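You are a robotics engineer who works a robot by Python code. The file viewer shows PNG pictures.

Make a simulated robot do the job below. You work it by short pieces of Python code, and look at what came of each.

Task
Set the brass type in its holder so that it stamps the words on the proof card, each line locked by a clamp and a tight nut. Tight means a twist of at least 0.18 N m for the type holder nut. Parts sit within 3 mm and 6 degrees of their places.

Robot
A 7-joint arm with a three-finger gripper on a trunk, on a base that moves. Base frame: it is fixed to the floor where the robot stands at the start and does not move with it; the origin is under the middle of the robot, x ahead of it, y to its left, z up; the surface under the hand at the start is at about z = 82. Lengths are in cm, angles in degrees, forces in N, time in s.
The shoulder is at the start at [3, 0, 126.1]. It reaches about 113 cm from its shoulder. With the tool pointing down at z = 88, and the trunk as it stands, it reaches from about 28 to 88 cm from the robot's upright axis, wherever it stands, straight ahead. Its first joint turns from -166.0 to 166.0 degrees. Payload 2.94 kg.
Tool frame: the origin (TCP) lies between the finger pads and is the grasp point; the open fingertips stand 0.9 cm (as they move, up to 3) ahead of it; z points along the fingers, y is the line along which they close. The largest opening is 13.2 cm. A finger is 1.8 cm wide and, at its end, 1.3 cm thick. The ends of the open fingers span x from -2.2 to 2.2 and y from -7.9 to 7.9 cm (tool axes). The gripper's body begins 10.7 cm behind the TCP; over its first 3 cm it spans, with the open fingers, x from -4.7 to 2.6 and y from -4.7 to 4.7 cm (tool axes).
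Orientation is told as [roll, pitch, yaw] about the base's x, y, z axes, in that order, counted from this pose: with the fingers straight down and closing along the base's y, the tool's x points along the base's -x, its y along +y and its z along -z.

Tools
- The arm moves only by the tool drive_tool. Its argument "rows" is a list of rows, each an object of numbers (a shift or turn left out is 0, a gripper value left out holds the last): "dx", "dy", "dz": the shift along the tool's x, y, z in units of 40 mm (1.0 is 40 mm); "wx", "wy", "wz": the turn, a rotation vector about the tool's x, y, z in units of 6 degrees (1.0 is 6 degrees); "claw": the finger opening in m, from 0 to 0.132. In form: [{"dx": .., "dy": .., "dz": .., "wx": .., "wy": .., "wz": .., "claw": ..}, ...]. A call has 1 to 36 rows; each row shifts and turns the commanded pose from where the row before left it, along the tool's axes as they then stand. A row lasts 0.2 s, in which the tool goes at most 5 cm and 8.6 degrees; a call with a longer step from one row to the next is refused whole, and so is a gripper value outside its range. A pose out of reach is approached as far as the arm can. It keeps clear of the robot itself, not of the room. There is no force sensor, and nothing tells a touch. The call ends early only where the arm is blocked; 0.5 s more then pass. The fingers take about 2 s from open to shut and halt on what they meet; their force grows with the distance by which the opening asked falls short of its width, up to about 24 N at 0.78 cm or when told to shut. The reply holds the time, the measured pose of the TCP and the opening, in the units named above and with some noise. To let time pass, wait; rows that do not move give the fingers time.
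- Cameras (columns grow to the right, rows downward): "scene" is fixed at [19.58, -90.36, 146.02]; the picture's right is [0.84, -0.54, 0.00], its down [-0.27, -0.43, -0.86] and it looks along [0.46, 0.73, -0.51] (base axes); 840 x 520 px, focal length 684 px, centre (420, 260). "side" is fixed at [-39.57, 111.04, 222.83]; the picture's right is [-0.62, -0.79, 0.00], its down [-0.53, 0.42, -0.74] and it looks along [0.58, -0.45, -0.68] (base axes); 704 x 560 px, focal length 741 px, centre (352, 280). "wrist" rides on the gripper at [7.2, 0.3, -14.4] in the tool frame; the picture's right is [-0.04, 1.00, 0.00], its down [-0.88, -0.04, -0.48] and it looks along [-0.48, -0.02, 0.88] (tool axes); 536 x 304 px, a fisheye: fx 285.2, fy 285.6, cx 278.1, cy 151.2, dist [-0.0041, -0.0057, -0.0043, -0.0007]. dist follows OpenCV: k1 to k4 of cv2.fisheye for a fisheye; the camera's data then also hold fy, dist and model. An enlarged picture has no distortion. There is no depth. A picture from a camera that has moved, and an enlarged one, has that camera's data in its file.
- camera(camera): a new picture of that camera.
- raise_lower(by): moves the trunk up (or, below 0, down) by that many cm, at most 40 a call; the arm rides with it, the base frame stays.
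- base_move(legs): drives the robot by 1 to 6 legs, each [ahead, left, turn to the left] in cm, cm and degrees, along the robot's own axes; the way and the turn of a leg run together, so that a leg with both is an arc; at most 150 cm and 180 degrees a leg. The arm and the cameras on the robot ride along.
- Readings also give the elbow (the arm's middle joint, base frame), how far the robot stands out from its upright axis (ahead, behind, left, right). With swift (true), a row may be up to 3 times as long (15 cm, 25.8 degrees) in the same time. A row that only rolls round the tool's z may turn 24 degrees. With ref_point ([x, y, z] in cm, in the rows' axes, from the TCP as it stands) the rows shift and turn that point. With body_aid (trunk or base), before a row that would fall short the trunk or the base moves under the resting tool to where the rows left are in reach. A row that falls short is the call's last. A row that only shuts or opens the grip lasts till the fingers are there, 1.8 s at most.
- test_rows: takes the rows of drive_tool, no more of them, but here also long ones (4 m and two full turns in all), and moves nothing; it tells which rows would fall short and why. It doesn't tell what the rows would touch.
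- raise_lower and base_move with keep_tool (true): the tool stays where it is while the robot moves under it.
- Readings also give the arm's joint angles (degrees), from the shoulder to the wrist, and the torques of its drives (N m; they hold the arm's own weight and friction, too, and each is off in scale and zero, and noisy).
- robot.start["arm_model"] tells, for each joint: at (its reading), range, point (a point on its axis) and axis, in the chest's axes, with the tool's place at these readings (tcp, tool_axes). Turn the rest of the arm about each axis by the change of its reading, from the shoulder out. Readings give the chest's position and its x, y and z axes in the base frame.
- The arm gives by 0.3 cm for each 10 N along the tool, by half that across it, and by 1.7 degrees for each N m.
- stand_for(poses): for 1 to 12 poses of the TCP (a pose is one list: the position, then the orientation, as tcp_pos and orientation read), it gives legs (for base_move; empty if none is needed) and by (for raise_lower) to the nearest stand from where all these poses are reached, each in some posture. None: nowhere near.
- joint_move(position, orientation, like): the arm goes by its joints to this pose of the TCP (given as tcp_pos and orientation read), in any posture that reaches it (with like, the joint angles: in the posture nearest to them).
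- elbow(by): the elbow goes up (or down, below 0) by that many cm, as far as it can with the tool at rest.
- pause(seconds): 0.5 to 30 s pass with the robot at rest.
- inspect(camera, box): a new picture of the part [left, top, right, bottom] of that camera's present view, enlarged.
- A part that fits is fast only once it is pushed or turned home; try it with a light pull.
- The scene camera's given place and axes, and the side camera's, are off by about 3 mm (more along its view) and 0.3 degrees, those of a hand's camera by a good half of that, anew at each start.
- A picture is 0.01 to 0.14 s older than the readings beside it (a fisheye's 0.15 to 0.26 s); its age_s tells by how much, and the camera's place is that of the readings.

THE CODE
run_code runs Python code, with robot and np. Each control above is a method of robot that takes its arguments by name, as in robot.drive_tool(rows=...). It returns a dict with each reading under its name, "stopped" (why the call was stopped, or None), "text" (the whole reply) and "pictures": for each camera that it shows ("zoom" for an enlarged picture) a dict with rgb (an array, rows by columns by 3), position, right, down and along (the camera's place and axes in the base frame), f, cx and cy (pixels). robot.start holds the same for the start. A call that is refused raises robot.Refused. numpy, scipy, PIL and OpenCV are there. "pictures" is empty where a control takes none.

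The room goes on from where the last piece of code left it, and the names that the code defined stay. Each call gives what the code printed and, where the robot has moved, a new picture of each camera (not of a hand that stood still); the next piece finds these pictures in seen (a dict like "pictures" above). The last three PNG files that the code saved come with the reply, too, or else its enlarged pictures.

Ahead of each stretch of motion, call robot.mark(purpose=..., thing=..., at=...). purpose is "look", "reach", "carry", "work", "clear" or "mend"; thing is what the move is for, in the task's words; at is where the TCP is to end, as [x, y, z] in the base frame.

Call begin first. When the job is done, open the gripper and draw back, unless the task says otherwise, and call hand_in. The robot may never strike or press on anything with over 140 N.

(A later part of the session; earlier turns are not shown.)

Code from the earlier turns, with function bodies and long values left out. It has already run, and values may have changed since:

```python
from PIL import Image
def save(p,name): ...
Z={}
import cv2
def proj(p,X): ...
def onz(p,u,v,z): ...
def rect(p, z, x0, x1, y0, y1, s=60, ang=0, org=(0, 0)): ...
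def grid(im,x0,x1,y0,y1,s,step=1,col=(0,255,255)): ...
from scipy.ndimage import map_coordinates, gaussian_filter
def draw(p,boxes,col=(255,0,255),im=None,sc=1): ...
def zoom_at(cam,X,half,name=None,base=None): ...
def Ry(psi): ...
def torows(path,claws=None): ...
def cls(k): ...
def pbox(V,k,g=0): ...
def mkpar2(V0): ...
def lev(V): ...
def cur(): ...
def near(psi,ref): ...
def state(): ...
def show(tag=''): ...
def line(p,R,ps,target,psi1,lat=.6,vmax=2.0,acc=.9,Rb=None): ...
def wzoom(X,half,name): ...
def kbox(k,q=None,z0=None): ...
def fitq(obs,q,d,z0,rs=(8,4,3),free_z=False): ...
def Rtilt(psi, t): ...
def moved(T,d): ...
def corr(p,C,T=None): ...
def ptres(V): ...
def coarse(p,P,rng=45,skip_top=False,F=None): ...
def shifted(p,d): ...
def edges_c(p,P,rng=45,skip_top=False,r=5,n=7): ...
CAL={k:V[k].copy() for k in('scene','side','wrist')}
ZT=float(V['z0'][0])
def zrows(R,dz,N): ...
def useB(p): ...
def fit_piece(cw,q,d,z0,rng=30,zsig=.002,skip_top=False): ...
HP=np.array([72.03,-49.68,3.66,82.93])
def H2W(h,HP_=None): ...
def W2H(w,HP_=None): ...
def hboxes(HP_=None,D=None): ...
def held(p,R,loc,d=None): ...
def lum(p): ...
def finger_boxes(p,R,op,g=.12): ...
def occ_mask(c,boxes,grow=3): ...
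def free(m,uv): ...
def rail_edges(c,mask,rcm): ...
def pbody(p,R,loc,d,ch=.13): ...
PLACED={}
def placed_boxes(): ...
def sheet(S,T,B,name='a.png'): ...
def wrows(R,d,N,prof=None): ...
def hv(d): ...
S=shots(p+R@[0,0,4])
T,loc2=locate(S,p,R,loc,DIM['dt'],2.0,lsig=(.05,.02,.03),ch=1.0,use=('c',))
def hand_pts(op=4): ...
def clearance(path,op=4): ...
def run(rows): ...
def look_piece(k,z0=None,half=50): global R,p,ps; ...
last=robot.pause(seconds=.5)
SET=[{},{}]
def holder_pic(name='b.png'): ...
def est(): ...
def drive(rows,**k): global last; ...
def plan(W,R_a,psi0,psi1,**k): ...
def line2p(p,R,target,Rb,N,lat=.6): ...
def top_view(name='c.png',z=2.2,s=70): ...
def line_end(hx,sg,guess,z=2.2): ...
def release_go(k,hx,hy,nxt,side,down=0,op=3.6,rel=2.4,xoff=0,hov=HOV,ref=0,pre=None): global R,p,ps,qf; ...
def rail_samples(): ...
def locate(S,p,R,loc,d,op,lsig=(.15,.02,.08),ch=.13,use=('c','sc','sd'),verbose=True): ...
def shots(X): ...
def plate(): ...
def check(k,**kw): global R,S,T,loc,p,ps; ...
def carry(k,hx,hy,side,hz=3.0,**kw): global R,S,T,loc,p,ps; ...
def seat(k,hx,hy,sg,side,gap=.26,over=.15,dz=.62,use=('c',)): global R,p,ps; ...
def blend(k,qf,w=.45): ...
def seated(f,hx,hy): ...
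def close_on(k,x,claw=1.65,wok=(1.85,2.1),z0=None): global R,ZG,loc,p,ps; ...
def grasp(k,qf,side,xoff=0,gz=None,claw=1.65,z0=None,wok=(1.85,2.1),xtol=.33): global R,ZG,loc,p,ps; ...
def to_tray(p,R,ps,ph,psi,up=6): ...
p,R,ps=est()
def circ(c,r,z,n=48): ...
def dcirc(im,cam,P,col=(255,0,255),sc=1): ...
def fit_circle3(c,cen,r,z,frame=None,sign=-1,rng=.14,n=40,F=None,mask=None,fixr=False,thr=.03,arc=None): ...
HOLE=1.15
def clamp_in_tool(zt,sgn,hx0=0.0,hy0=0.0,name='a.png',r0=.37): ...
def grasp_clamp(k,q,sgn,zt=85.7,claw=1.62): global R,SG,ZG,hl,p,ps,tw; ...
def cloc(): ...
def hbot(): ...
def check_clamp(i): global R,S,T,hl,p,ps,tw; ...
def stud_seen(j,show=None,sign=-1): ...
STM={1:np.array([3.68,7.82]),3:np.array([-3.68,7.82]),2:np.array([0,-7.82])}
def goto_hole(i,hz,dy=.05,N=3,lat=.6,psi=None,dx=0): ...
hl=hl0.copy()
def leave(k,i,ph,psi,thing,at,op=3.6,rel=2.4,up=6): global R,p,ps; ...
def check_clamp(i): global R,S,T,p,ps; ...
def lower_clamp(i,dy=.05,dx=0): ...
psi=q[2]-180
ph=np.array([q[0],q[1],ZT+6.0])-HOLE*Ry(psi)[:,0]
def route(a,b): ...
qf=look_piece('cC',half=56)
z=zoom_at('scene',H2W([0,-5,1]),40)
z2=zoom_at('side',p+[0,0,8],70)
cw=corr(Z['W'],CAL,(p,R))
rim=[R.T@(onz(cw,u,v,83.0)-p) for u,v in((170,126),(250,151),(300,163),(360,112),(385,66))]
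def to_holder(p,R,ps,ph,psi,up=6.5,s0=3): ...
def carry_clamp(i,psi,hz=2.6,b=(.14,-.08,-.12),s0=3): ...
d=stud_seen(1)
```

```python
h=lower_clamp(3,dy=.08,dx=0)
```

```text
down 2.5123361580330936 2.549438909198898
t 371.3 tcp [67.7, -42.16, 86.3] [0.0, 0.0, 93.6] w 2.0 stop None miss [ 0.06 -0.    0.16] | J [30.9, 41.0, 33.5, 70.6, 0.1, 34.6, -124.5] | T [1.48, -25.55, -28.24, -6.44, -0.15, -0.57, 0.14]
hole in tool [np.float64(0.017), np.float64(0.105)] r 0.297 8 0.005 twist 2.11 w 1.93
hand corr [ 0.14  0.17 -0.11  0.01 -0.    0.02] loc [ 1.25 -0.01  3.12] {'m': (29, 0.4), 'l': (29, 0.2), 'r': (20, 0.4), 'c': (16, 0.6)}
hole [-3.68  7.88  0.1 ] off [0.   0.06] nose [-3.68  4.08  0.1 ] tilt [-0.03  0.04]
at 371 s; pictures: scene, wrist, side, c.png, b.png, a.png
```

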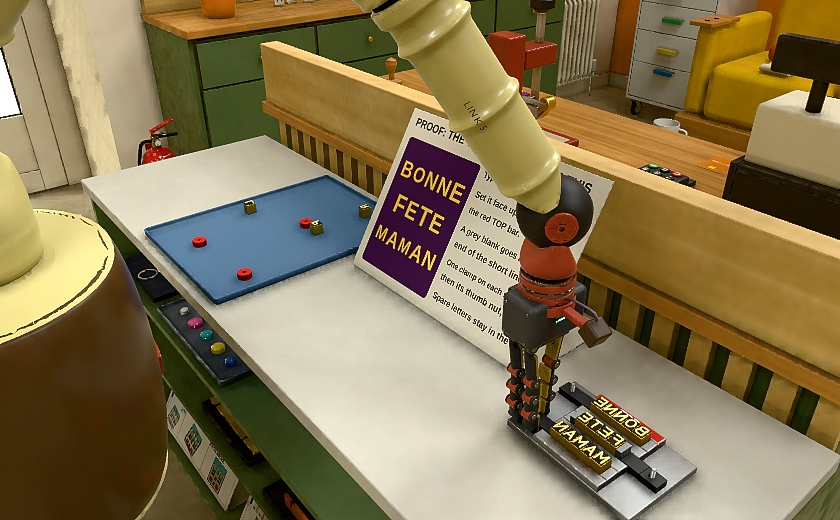

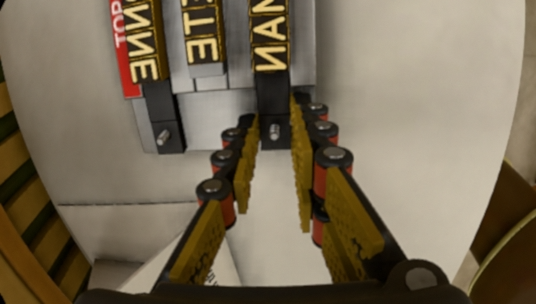

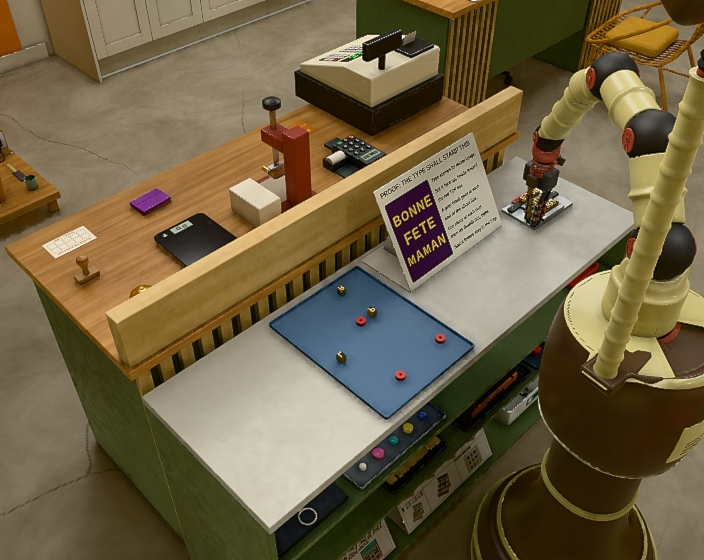

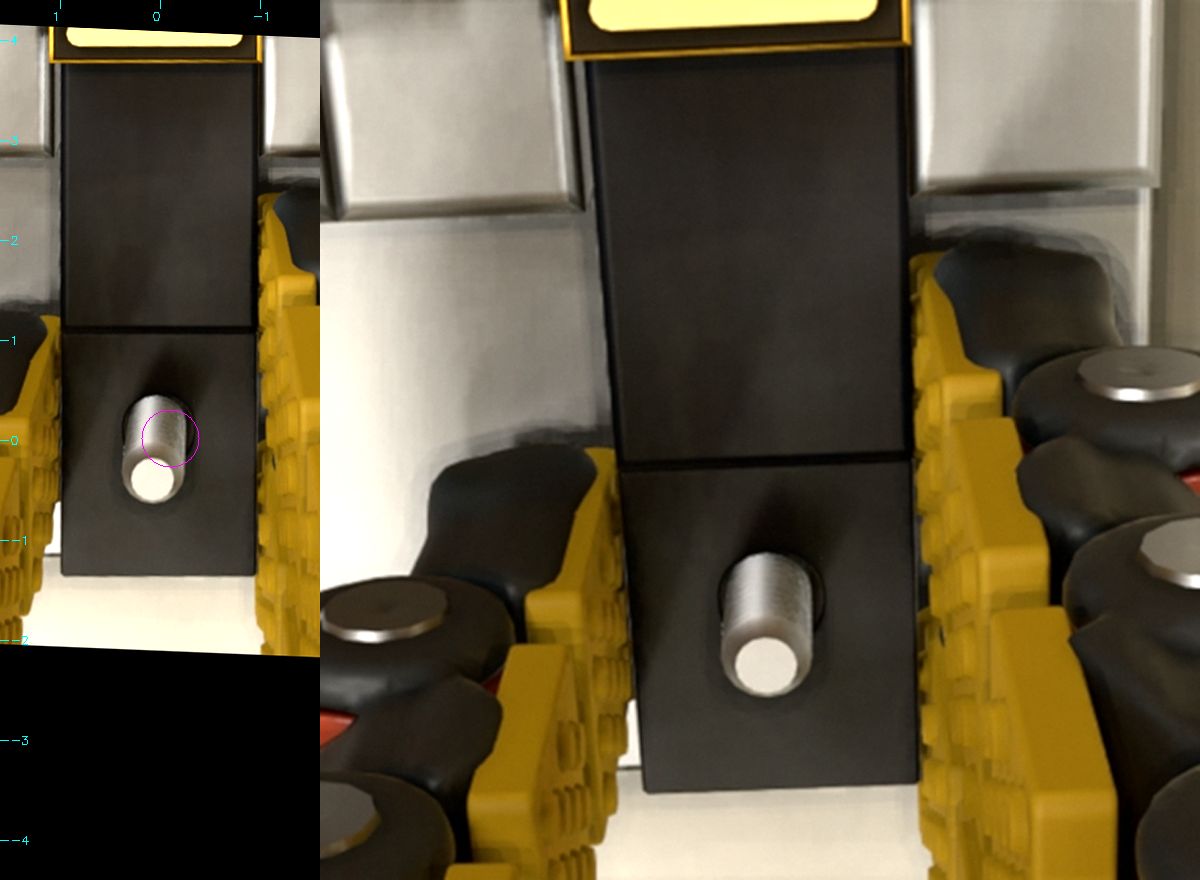

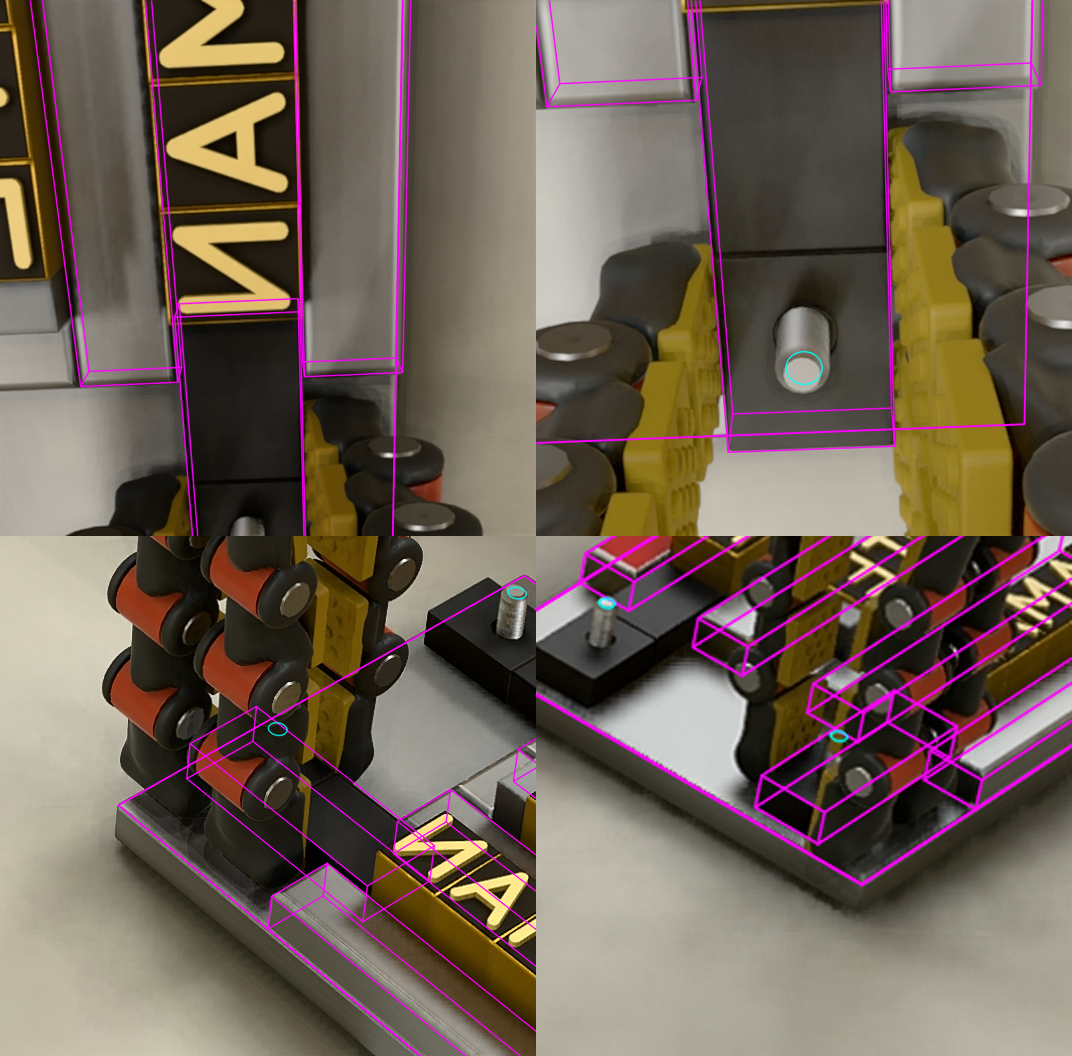

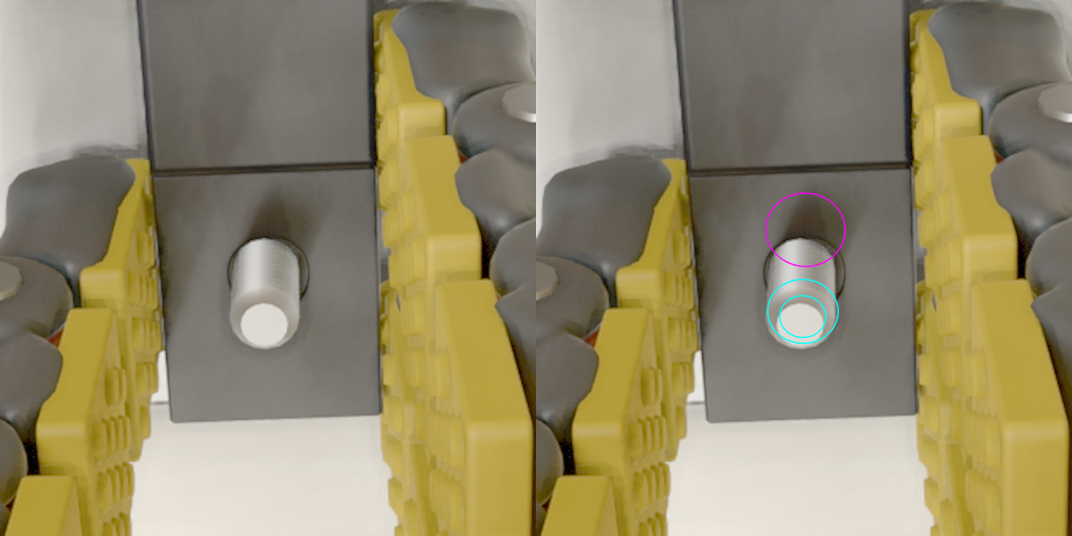

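```python
NUT={1:np.array([66.51,25.27]),2:np.array([46.14,29.15]),3:np.array([49.2,13.09])}; NT=83.38
ph=np.r_[NUT[3],ZT+6.0]
leave('cC',3,ph,120,'thumb nut',[ph[0],ph[1],85.7],op=3.9)
def redness(z):
    a=np.asarray(z['rgb']).astype(float); return gaussian_filter((a[...,0]-a[...,2])/100,1.0)
z=wzoom(np.r_[NUT[3],83],30,'t'); cw=corr(z,CAL,(p,R)); 
im=np.clip(255*(np.array(z['rgb'])/255.)**.7,0,255).astype('uint8'); Image.fromarray(cv2.resize(im,None,fx=1.7,fy=1.7,interpolation=cv2.INTER_CUBIC)).save('a.png')
im=rect(cw,NT,-2,2,-2,2,s=200,ang=ps,org=NUT[3]); Image.fromarray(grid(im,-2,2,-2,2,200,.5)).save('b.png')
z=zoom_at('scene',H2W([0,0,1]),62); save(z,'c.png')
```

```text
t 372.1 tcp [67.69, -42.26, 86.11] [0.0, -0.1, 93.6] w 2.34 stop None miss [-0.01 -0.1  -0.19] | J [30.9, 41.0, 33.6, 70.7, 0.2, 34.5, -124.6] | T [1.46, -27.18, -27.85, -6.05, 0.04, -0.06, -0.01]
20 clear (6.9, 23.1)
t 377.1 tcp [49.21, 13.12, 88.36] [0.0, 0.1, 120.0] w 3.88 stop None miss [-0.02  0.08 -0.1 ] | J [-30.7, 15.4, 47.5, 101.6, -0.4, 15.2, -88.9] | T [1.25, -18.8, -23.17, -3.49, 0.04, -0.2, 0.25]
[49.17 13.05 88.38] [49.2  13.09 88.43] 119.98946928009818 [ 0.01 -0.16]
at 377 s; pictures: scene, wrist, side, a.png, b.png, c.png
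```

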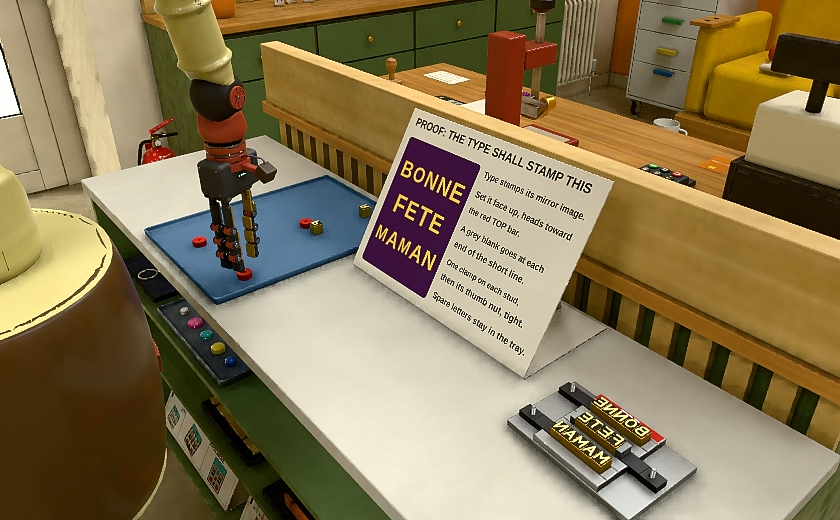

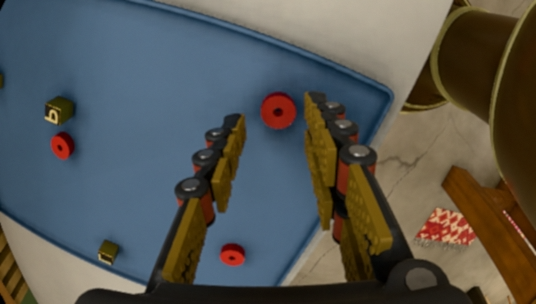

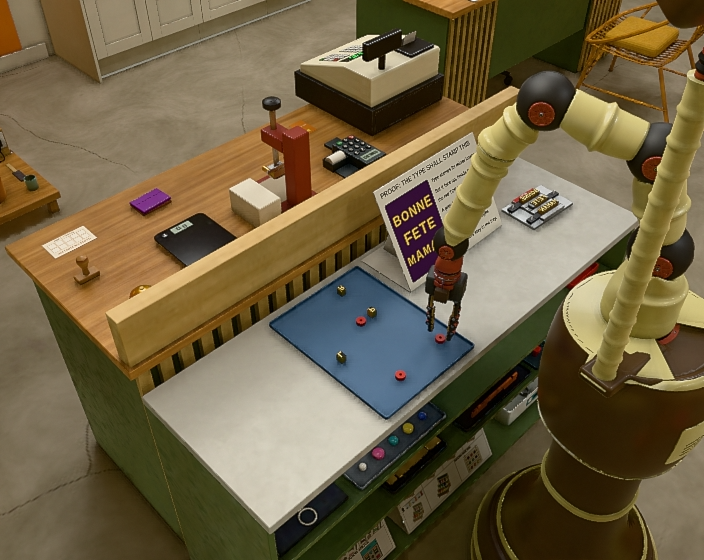

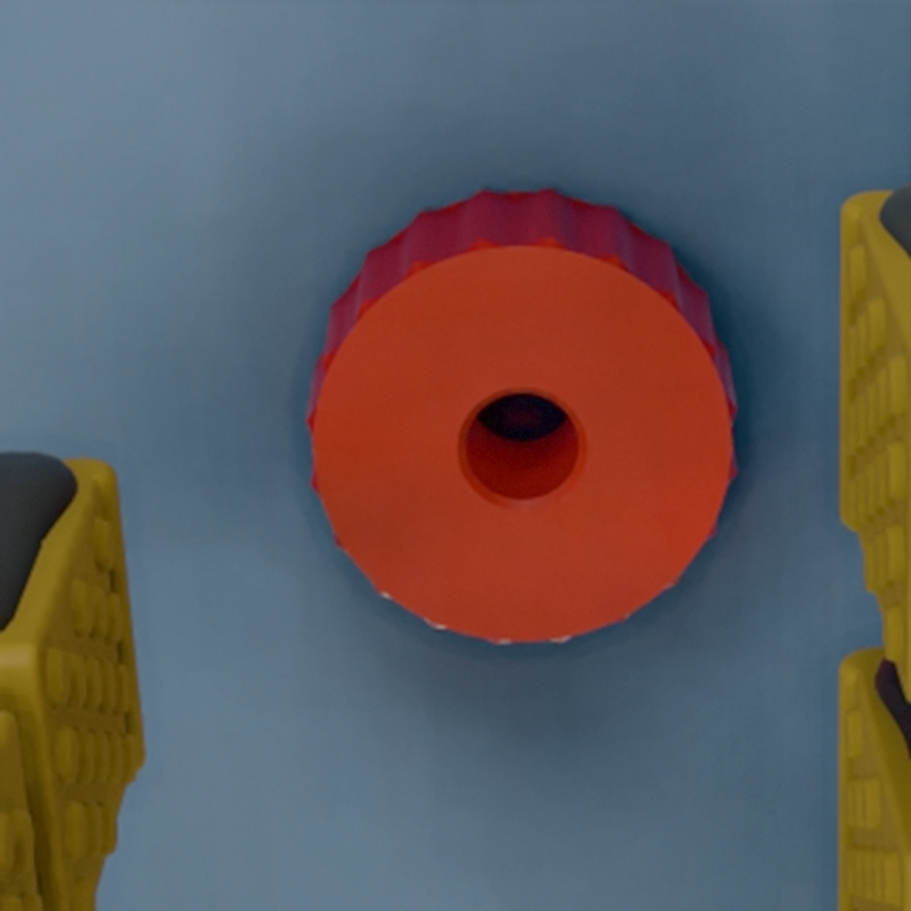

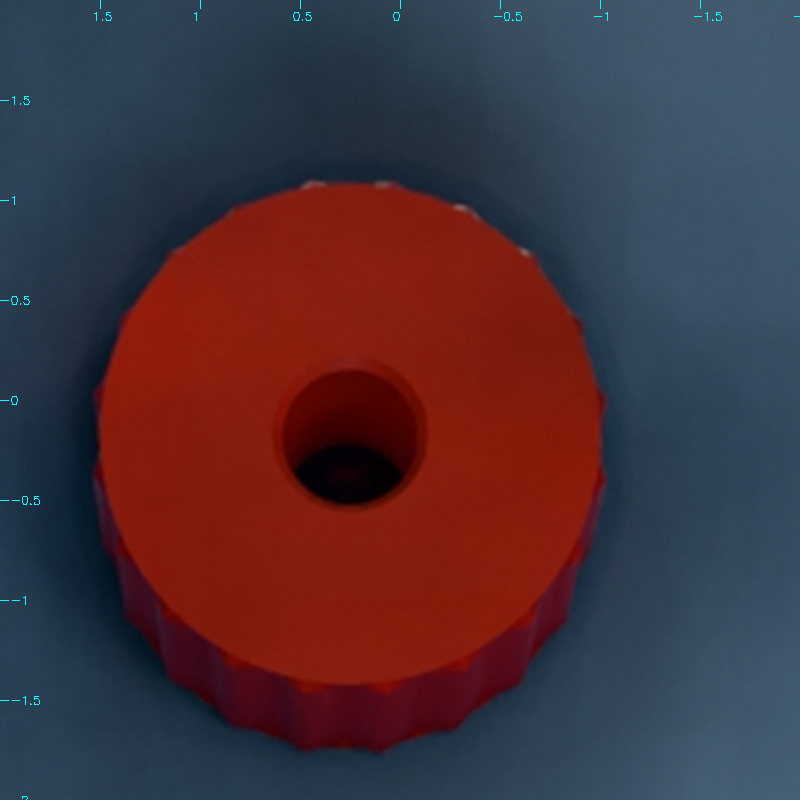

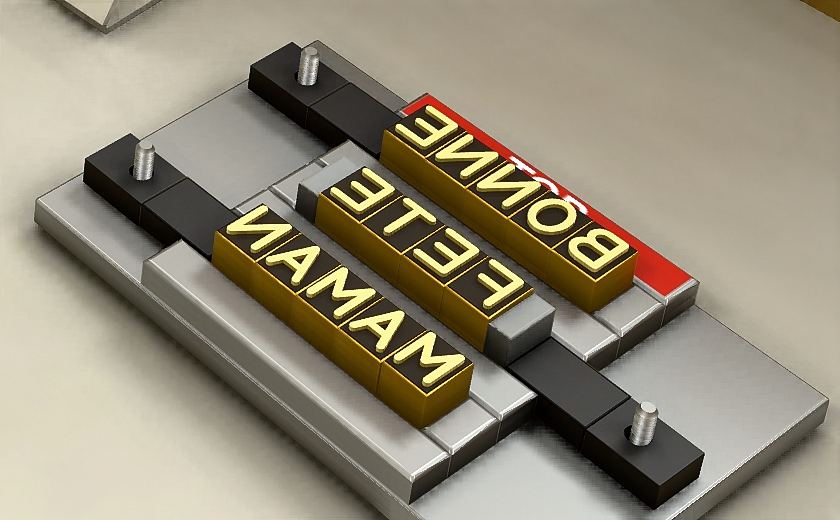

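```python
NR=1.25; NH=1.08
def redch(z): return gaussian_filter(np.asarray(z['rgb']).astype(float)[...,0]/100-np.asarray(z['rgb']).astype(float)[...,2]/100,1.0)
def look_nut(c0,zt=None,name='a.png'):
    zt=NT if zt is None else zt
    z=wzoom(np.r_[c0,zt],34,'t'); cw=corr(z,CAL,(p,R)); F=redch(z)
    cen,r,n,e=fit_circle3(cw,c0,NR,zt,sign=-1,rng=.55,F=F,fixr=True); cen,r,n,e=fit_circle3(cw,cen,NR,zt,sign=-1,rng=.1,F=F)
    print('nut',cen,'moved',cen-c0,r,n,e,'in tool',R.T@(np.r_[cen,zt]-p))
    Image.fromarray(dcirc(np.array(z['rgb']).copy(),cw,circ(cen,r,zt),(0,255,255))).save(name); return cen
def nut_in_tool(n0,name='b.png',half=30):
    pp,RR=Z['W']['tool']; z=wzoom(pp+RR@n0,half,'t'); c=corr(z,CAL,(np.zeros(3),np.diag([1.,-1,-1]))); F=redch(z)
    cen=np.array([n0[0],-n0[1]]); P=[]
    a=fit_circle3(c,cen,NR,-n0[2],sign=-1,rng=.35,F=F,fixr=True,arc=(-50,50)); b=fit_circle3(c,cen,NR,-n0[2],sign=-1,rng=.35,F=F,fixr=True,arc=(130,230))
    cen,r,n,e=fit_circle3(c,(a[0]+b[0])/2,NR,-n0[2],sign=-1,rng=.08,F=F,n=72)
    print('nut in tool',np.round([cen[0],-cen[1]],3),r,n,e,'near/far',a[0],b[0])
    im=np.clip(255*(np.array(z['rgb'])/255.)**.7,0,255).astype('uint8'); dcirc(im,c,circ(cen,r,-n0[2]),(0,255,255)); dcirc(im,c,circ(cen,.385,-n0[2]),(0,255,255))
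    Image.fromarray(im).save(name); return np.array([cen[0],-cen[1],n0[2]])
def grasp_nut(cen,zt=85.7,claw=1.95):
    global p,R,ps,ZG,nl
    Rg=Ry(ps); tgt=np.r_[cen,zt]
    drive(torows(line2p(p,R,tgt,Rg,5))+[{}]); p,R,ps=est(); print('at',p,'aim',tgt); za=p[2]
    c2=look_nut(cen); l=R.T@(np.r_[c2,NT]-p)
    assert abs(l[0])<.27 and abs(l[1])<.5 and abs(p[2]-tgt[2])<.25,'not closing'
    drive([{'claw':claw/100}]); p,R,ps=est(); ZG=(za+p[2])/2
    nl=nut_in_tool(np.array([l[0]/2,0,ZG-.1-NT]))
cen=look_nut(NUT[3]); grasp_nut(NUT[3]+.65*(cen-NUT[3]))
```

```text
nut [49.07 12.82] moved [-0.13 -0.27] 1.254 33 0.003 in tool [0.14 0.19 5.  ]
t 378.5 tcp [49.04, 13.02, 85.73] [0.0, 0.2, 120.0] w 3.88 stop None miss [-0.12  0.04  0.05] | J [-30.6, 18.4, 48.8, 99.7, -0.6, 12.8, -88.8] | T [1.27, -18.87, -23.2, -2.62, 0.21, -0.11, 0.12]
at [49.05 12.98 85.71] aim [49.11 12.91 85.7 ]
nut [48.96 12.98] moved [-0.15  0.07] 1.247 33 0.002 in tool [-0.05  0.08  2.33]
t 379.9 tcp [49.03, 13.02, 85.74] [0.3, 0.2, 119.9] w 2.41 stop None miss [-0.01  0.    0.01] | J [-30.7, 18.5, 48.8, 99.6, -0.8, 13.0, -88.5] | T [0.63, -18.22, -23.37, -3.04, 0.0, -0.08, 0.19]
nut in tool [-0.02  0.04] 1.248 60 0.002 near/far [0.06 0.1 ] [-0.02 -0.04]
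at 380 s; pictures: scene, wrist, side, a.png, b.png
```

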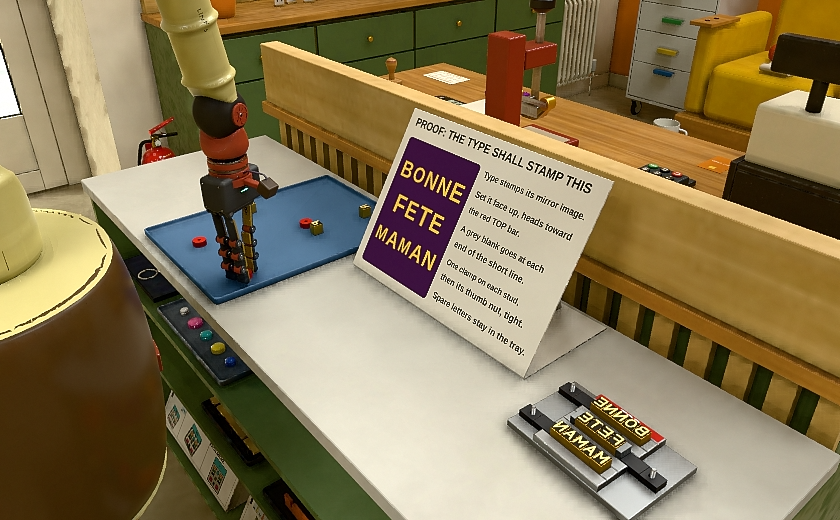

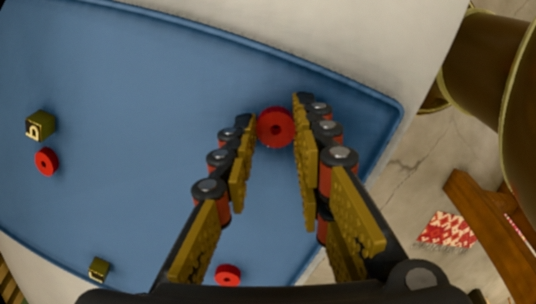

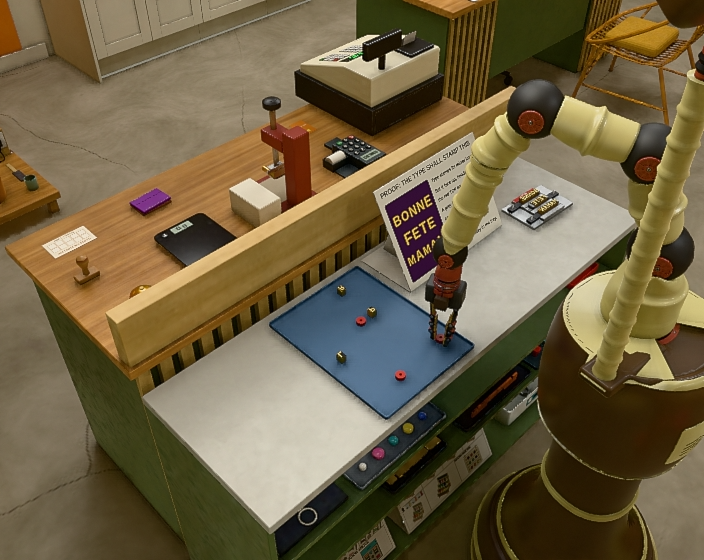

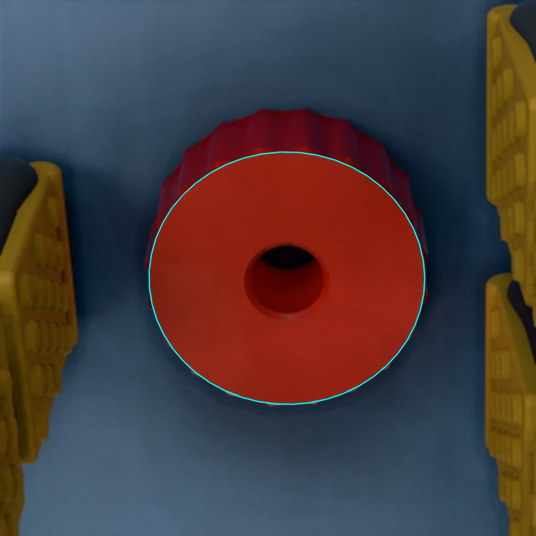

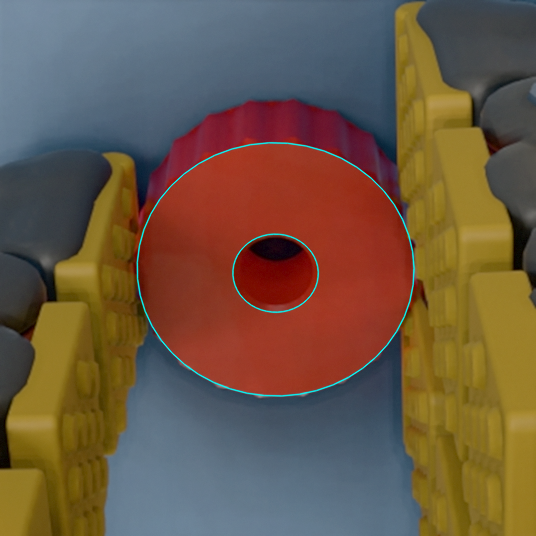

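```python
STM={1:np.array([3.68,7.85]),3:np.array([-3.68,7.85]),2:np.array([0,-7.84])}; SH=2.15
PLACED['cC']=(-3.68,7.85-HOLE,[1.97,5.27,.8])
def nbot(): return nl+[0,0,NH]
def shots2(X):
    S={}; t=Z['W']['tool']; cw=corr(Z['W'],CAL); h=W2H(X); sg=np.sign(h[1])
    for n,hh in(('m',[0,sg*3.5,1]),('l',[4.2,sg*2.5,1]),('r',[-4.2,sg*2.5,1]),('c',None)):
        if hh is None: b=[228,72,322,166]
        else:
            u,v=proj(cw,H2W(hh))[0]; l=int(np.clip(u-62,0,536-124)); tt=int(np.clip(v-62,0,304-124)); b=[l,tt,l+124,tt+124]
        z=robot.inspect(camera='wrist',box=b)['pictures']['zoom']; z['tool']=t; useB(z); lum(z); S[n]=z
    S['sc']=useB(zoom_at('scene',X,43)); S['sd']=useB(zoom_at('side',X,46)); return S
def check_nut(i,held=True):
    global p,R,ps,T,S
    p,R,ps=est(); n2=nut_in_tool(nl,'c.png')
    S=shots2(p+R@[0,0,3.5]); T,_=locate(S,p,R,nbot(),[2.6,2.6,NH],last['gripper_width'],lsig=(.01,.01,.01),use=())
    h=W2H(T[0]+T[1]@nbot()); print('nut bottom',h,'off',h[:2]-STM[i],'tilt',np.degrees(T[1][:2,2]))
    out=[]
    for n in('m','c','sc','sd'):
        c=corr(S[n],CAL,T) if len(n)==1 else corr(S[n],CAL); im=np.array(S[n]['rgb']).copy()
        im=draw(c,hboxes()[:4]+[plate()],im=im) if n!='sd' else im
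        for j in STM: dcirc(im,c,H2W(circ(STM[j],.195,SH)),(0,255,255))
        if len(n)>1:
            for zz in(0,NH): dcirc(im,c,T[0]+circ(nl,NR,nl[2]+zz)@T[1].T,(0,255,0))
        out.append(im)
    Image.fromarray(np.vstack([np.hstack(out[:2]),np.hstack([out[2][:,152:688],cv2.resize(out[3][146:414,218:486],(536,536),interpolation=cv2.INTER_CUBIC)[8:528]])])).save('b.png')
    z=wzoom(p+R@nl,16,'t'); c=corr(z,CAL,T); im=np.clip(255*(np.array(z['rgb'])/255.)**.55,0,255).astype('uint8'); im2=im.copy()
    dcirc(im2,c,H2W(circ(STM[i],.195,SH)),(0,255,255)); dcirc(im2,c,H2W(circ(STM[i],.3,SH-.1)),(0,255,255)); dcirc(im2,c,T[0]+(circ(nl,.34,nl[2]+NH))@T[1].T,(0,255,0))
    Image.fromarray(np.hstack([im,im2])).save('c.png')
    return h
def carry_nut(i,psi,hz=2.65,b=(.15,.03,-.12),s0=3):
    ph=H2W([*STM[i],hz])-Ry(psi)@nbot()-np.array(b)
    path=to_holder(p,R,ps,ph,psi,s0=s0); cl=clearance(path,2.5); print(len(path),'clear',cl); assert min(cl)>1.25
    robot.mark(purpose='carry',thing='thumb nut',at=[float(v) for v in ph-[0,0,hz-2.0]])
    run(torows(path)+SET); return check_nut(i)
h=carry_nut(3,133); d=stud_seen(1)
```

```text
20 clear (7.3, 20.8)
t 384.9 tcp [67.95, -42.01, 89.03] [0.1, 0.0, 133.1] w 2.41 stop None miss [0.22 0.06 0.04] | J [30.7, 38.4, 33.2, 71.7, 0.0, 36.5, -163.8] | T [1.09, -27.47, -29.7, -7.55, 0.26, -0.17, -0.04]
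nut in tool [0.   0.05] 1.246 59 0.002 near/far [0.09 0.1 ] [ 0.   -0.05]
hand corr [ 0.1  -0.01 -0.18 -0.01  0.01 -0.01] loc [-0.02  0.04  3.36] {'m': (22, 0.3), 'l': (35, 0.2), 'r': (22, 0.4), 'c': (3, 0.2)}
nut bottom [-3.56  7.81  2.5 ] off [ 0.12 -0.04] tilt [-0.1  -0.09]
stud 1 seen at [3.67 7.88] diff [-0.01  0.03] 0.197 40 0.0
at 385 s; pictures: scene, wrist, side, b.png, c.png
```

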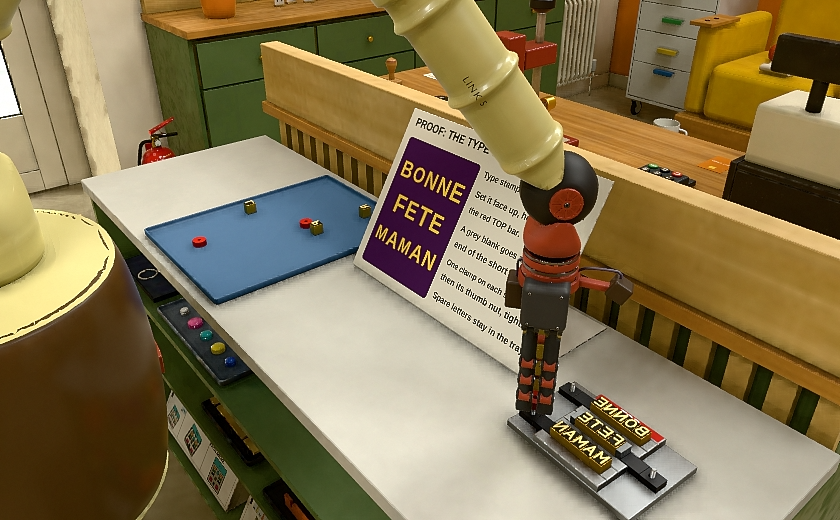

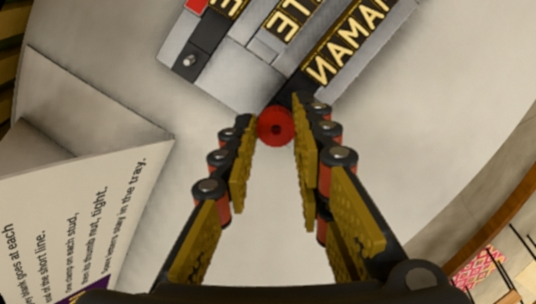

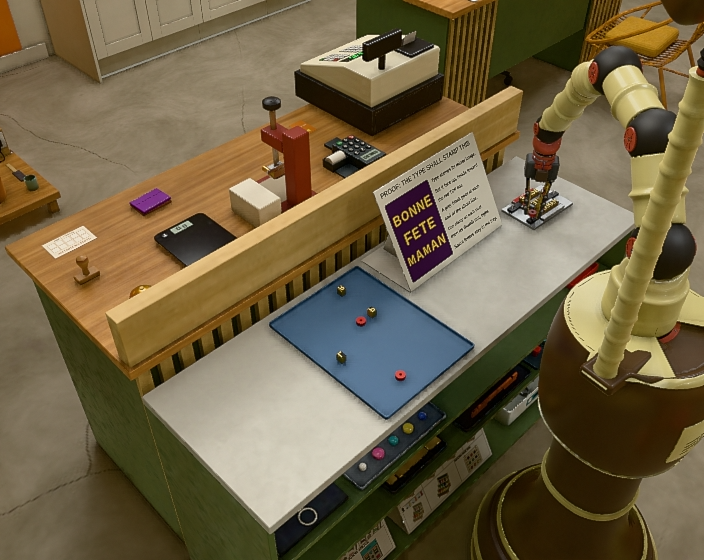

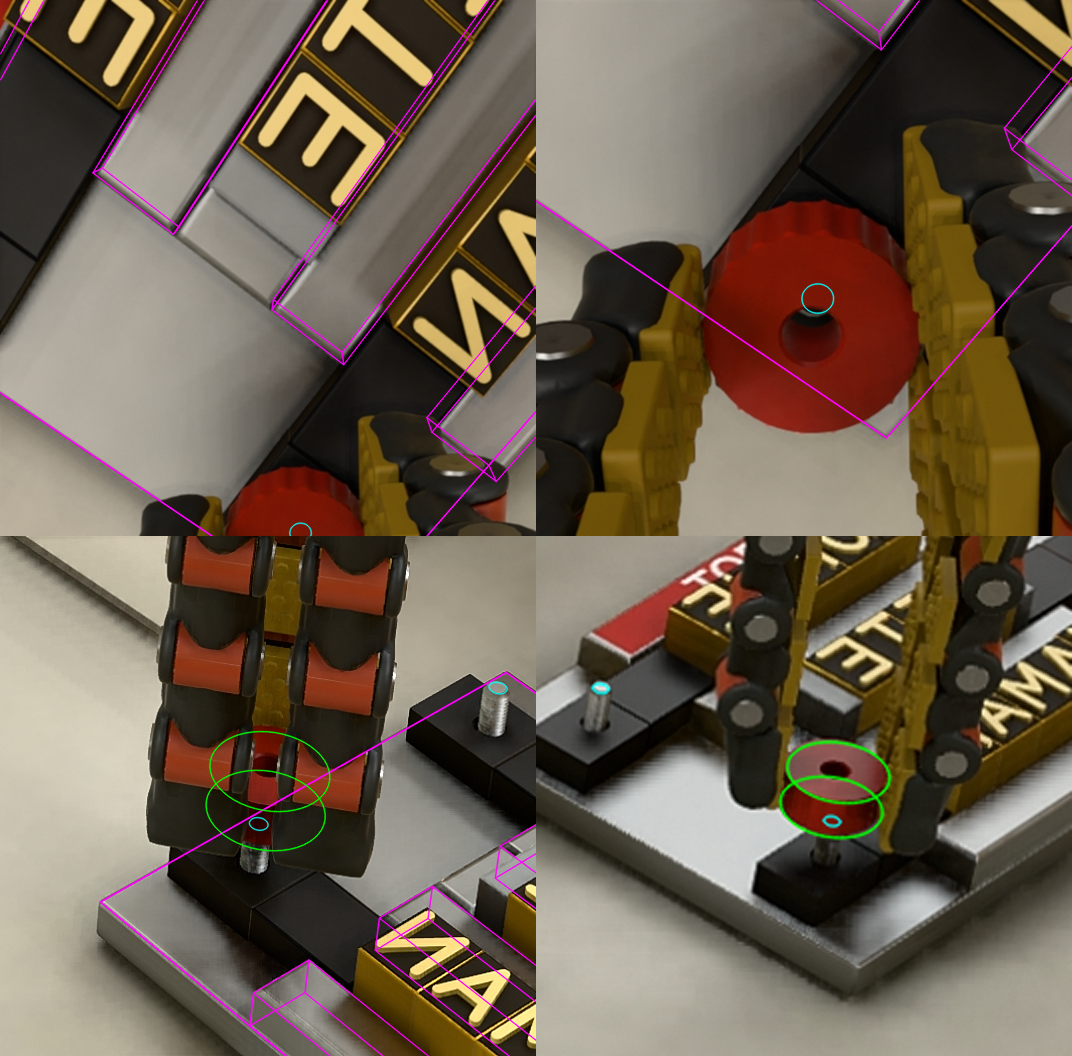

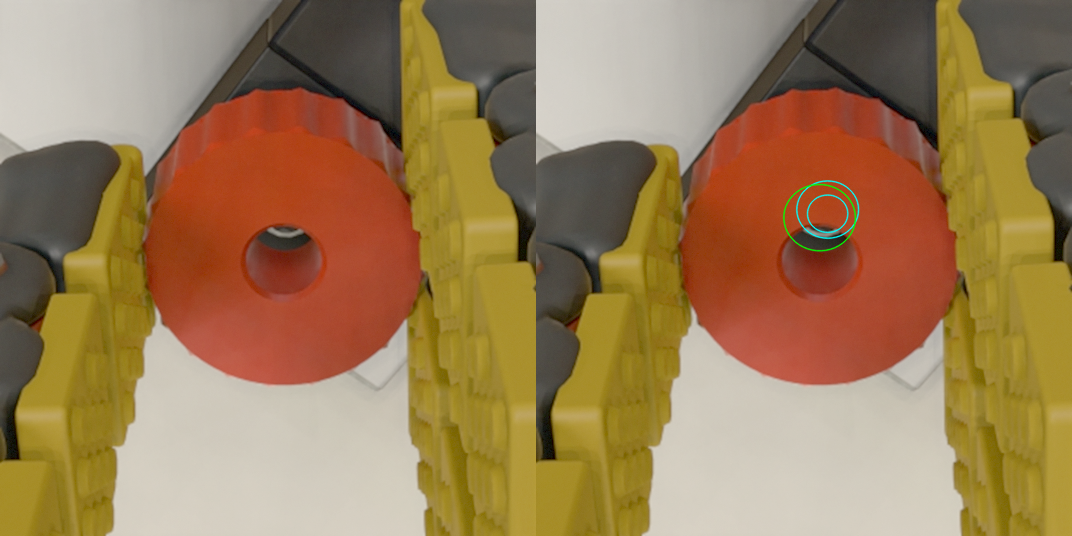

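```python
r=robot.camera(camera='wrist'); print([k for k in r]); print(r['text'][:900])
print(last['text'])
```

```text
['stopped', 'text', 'taken', 'pictures']
taken
time_s: 384.9
tcp_pos: [67.95, -42.01, 89.03]
orientation: [0.1, 0.0, 133.1]
gripper_width: 2.41
joint angles: [30.7, 38.4, 33.2, 71.7, 0.0, 36.5, -163.8]
joint torques: [1.09, -27.47, -29.7, -7.55, 0.26, -0.17, -0.04]
elbow: [42.97, -27.63, 146.91]
joints allow a turn about the tool's z of: [330.0, 0.0]
trunk travel left (down, up): [-32.5, 21.5]
robot x, y, heading: [8.86, -9.04, -0.1]
stands out: [66.1, 28.6, 27.0, 41.1]
chest position: [9.57, -9.2, 126.1]
chest axes: [[1.0, 0.0003, -0.0053], [-0.0003, 1.0, 0.0019], [0.0053, -0.0019, 1.0]]
at 385 s; pictures: none, as the robot has not moved
```

```python
nl[:2]=[-.01,.045]
TB=np.array(last['joint torques'])
Rg=Ry(ps); d=hv([-.09,.06,-.1])
drive(torows(line2p(T[0],T[1],T[0]+d,Rg,2,lat=1.0))+wrows(Rg,[0,0,-.62],4)+SET)
h=check_nut(3); d=stud_seen(1)
```

```text
t 386.5 tcp [68.04, -42.02, 88.59] [0.0, 0.0, 133.1] w 2.41 stop None miss [ 0.18 -0.06  0.28] | J [30.7, 38.9, 33.3, 71.4, 0.1, 36.2, -163.8] | T [1.02, -24.32, -26.7, -6.01, -0.09, -0.39, 0.14]
nut in tool [0.   0.05] 1.245 59 0.003 near/far [0.08 0.09] [ 0.   -0.05]
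hand corr [ 0.05  0.2  -0.16 -0.    0.01  0.  ] loc [-0.01  0.04  3.36] {'m': (22, 0.2), 'l': (35, 0.2), 'r': (23, 0.3), 'c': (2, 0.2)}
nut bottom [-3.54  8.04  2.1 ] off [0.14 0.19] tilt [-0.06 -0.07]
stud 1 seen at [3.67 7.88] diff [-0.01  0.03] 0.197 40 0.0
at 387 s; pictures: scene, wrist, side, b.png, c.png
```

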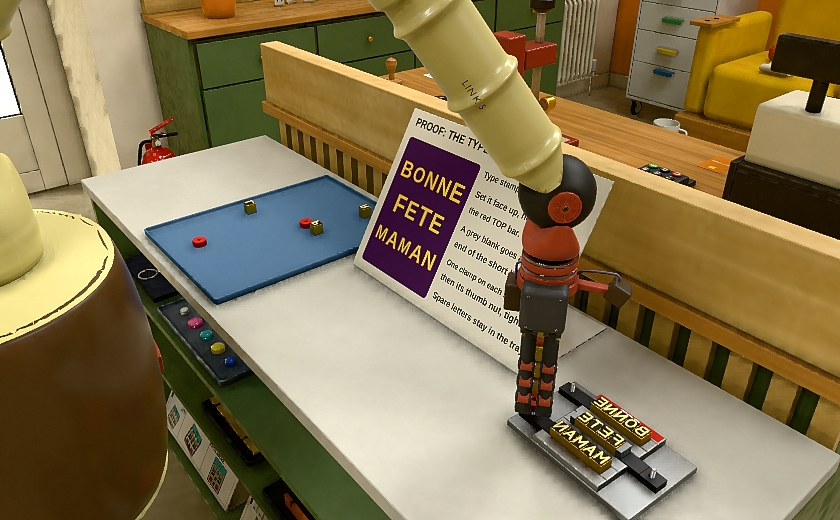

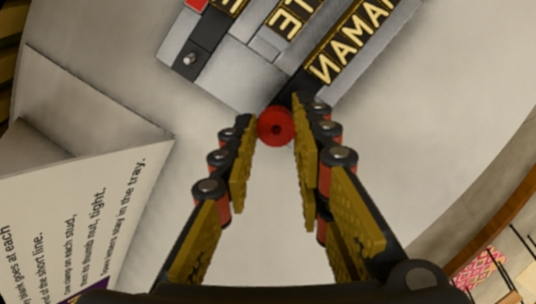

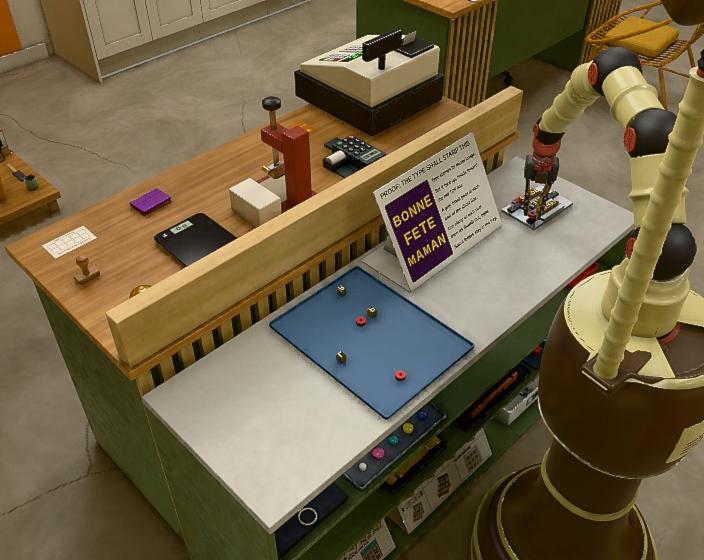

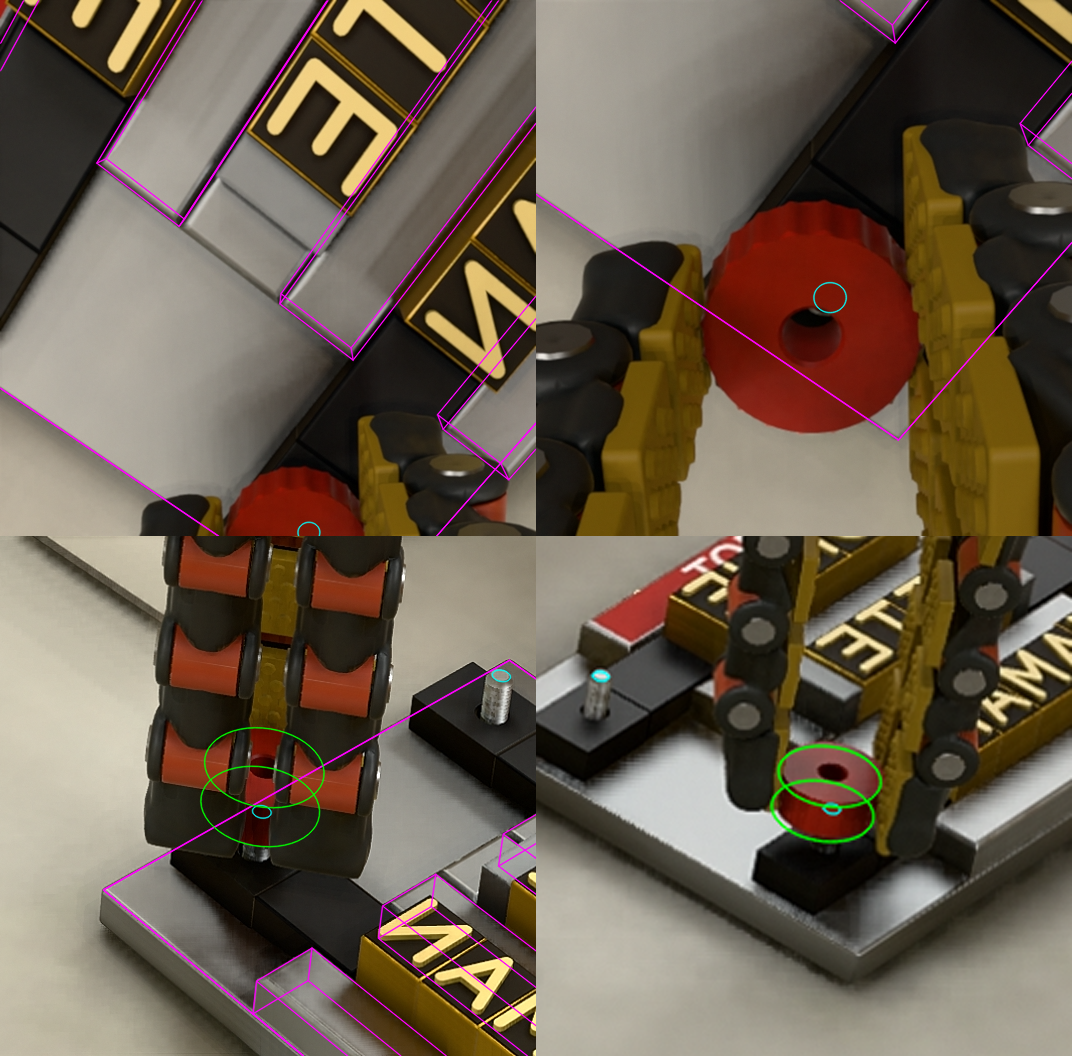

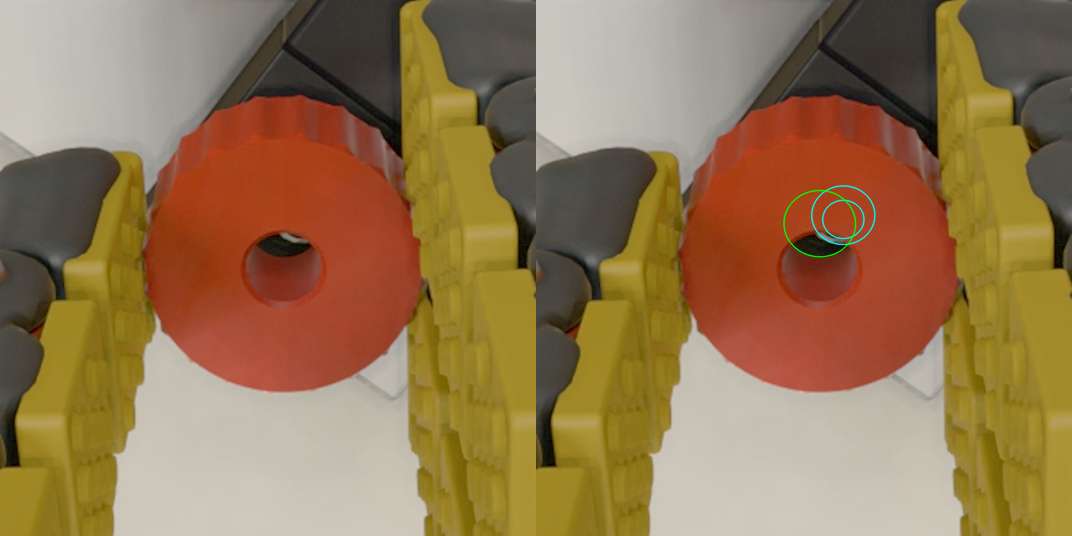

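```python
drive(wrows(Rg,hv([-.14,-.17,.12]),3)+wrows(Rg,[0,0,-.2],2)+SET)
h=check_nut(3)
```

```text
t 388.0 tcp [67.79, -42.13, 88.21] [0.0, 0.0, 133.1] w 2.41 stop None miss [-0.12  0.07 -0.3 ] | J [30.9, 38.8, 33.5, 71.6, 0.2, 35.7, -164.2] | T [1.78, -27.28, -28.19, -5.5, -0.07, 0.24, 0.04]
nut in tool [0.   0.05] 1.246 59 0.003 near/far [0.09 0.11] [ 0.01 -0.05]
hand corr [ 0.07  0.17 -0.11  0.01  0.    0.01] loc [-0.01  0.04  3.36] {'m': (22, 0.2), 'l': (35, 0.1), 'r': (20, 0.5), 'c': (2, 0.3)}
nut bottom [-3.73  7.89  1.81] off [-0.05  0.04] tilt [ 0.01 -0.03]
at 388 s; pictures: scene, wrist, side, b.png, c.png
```

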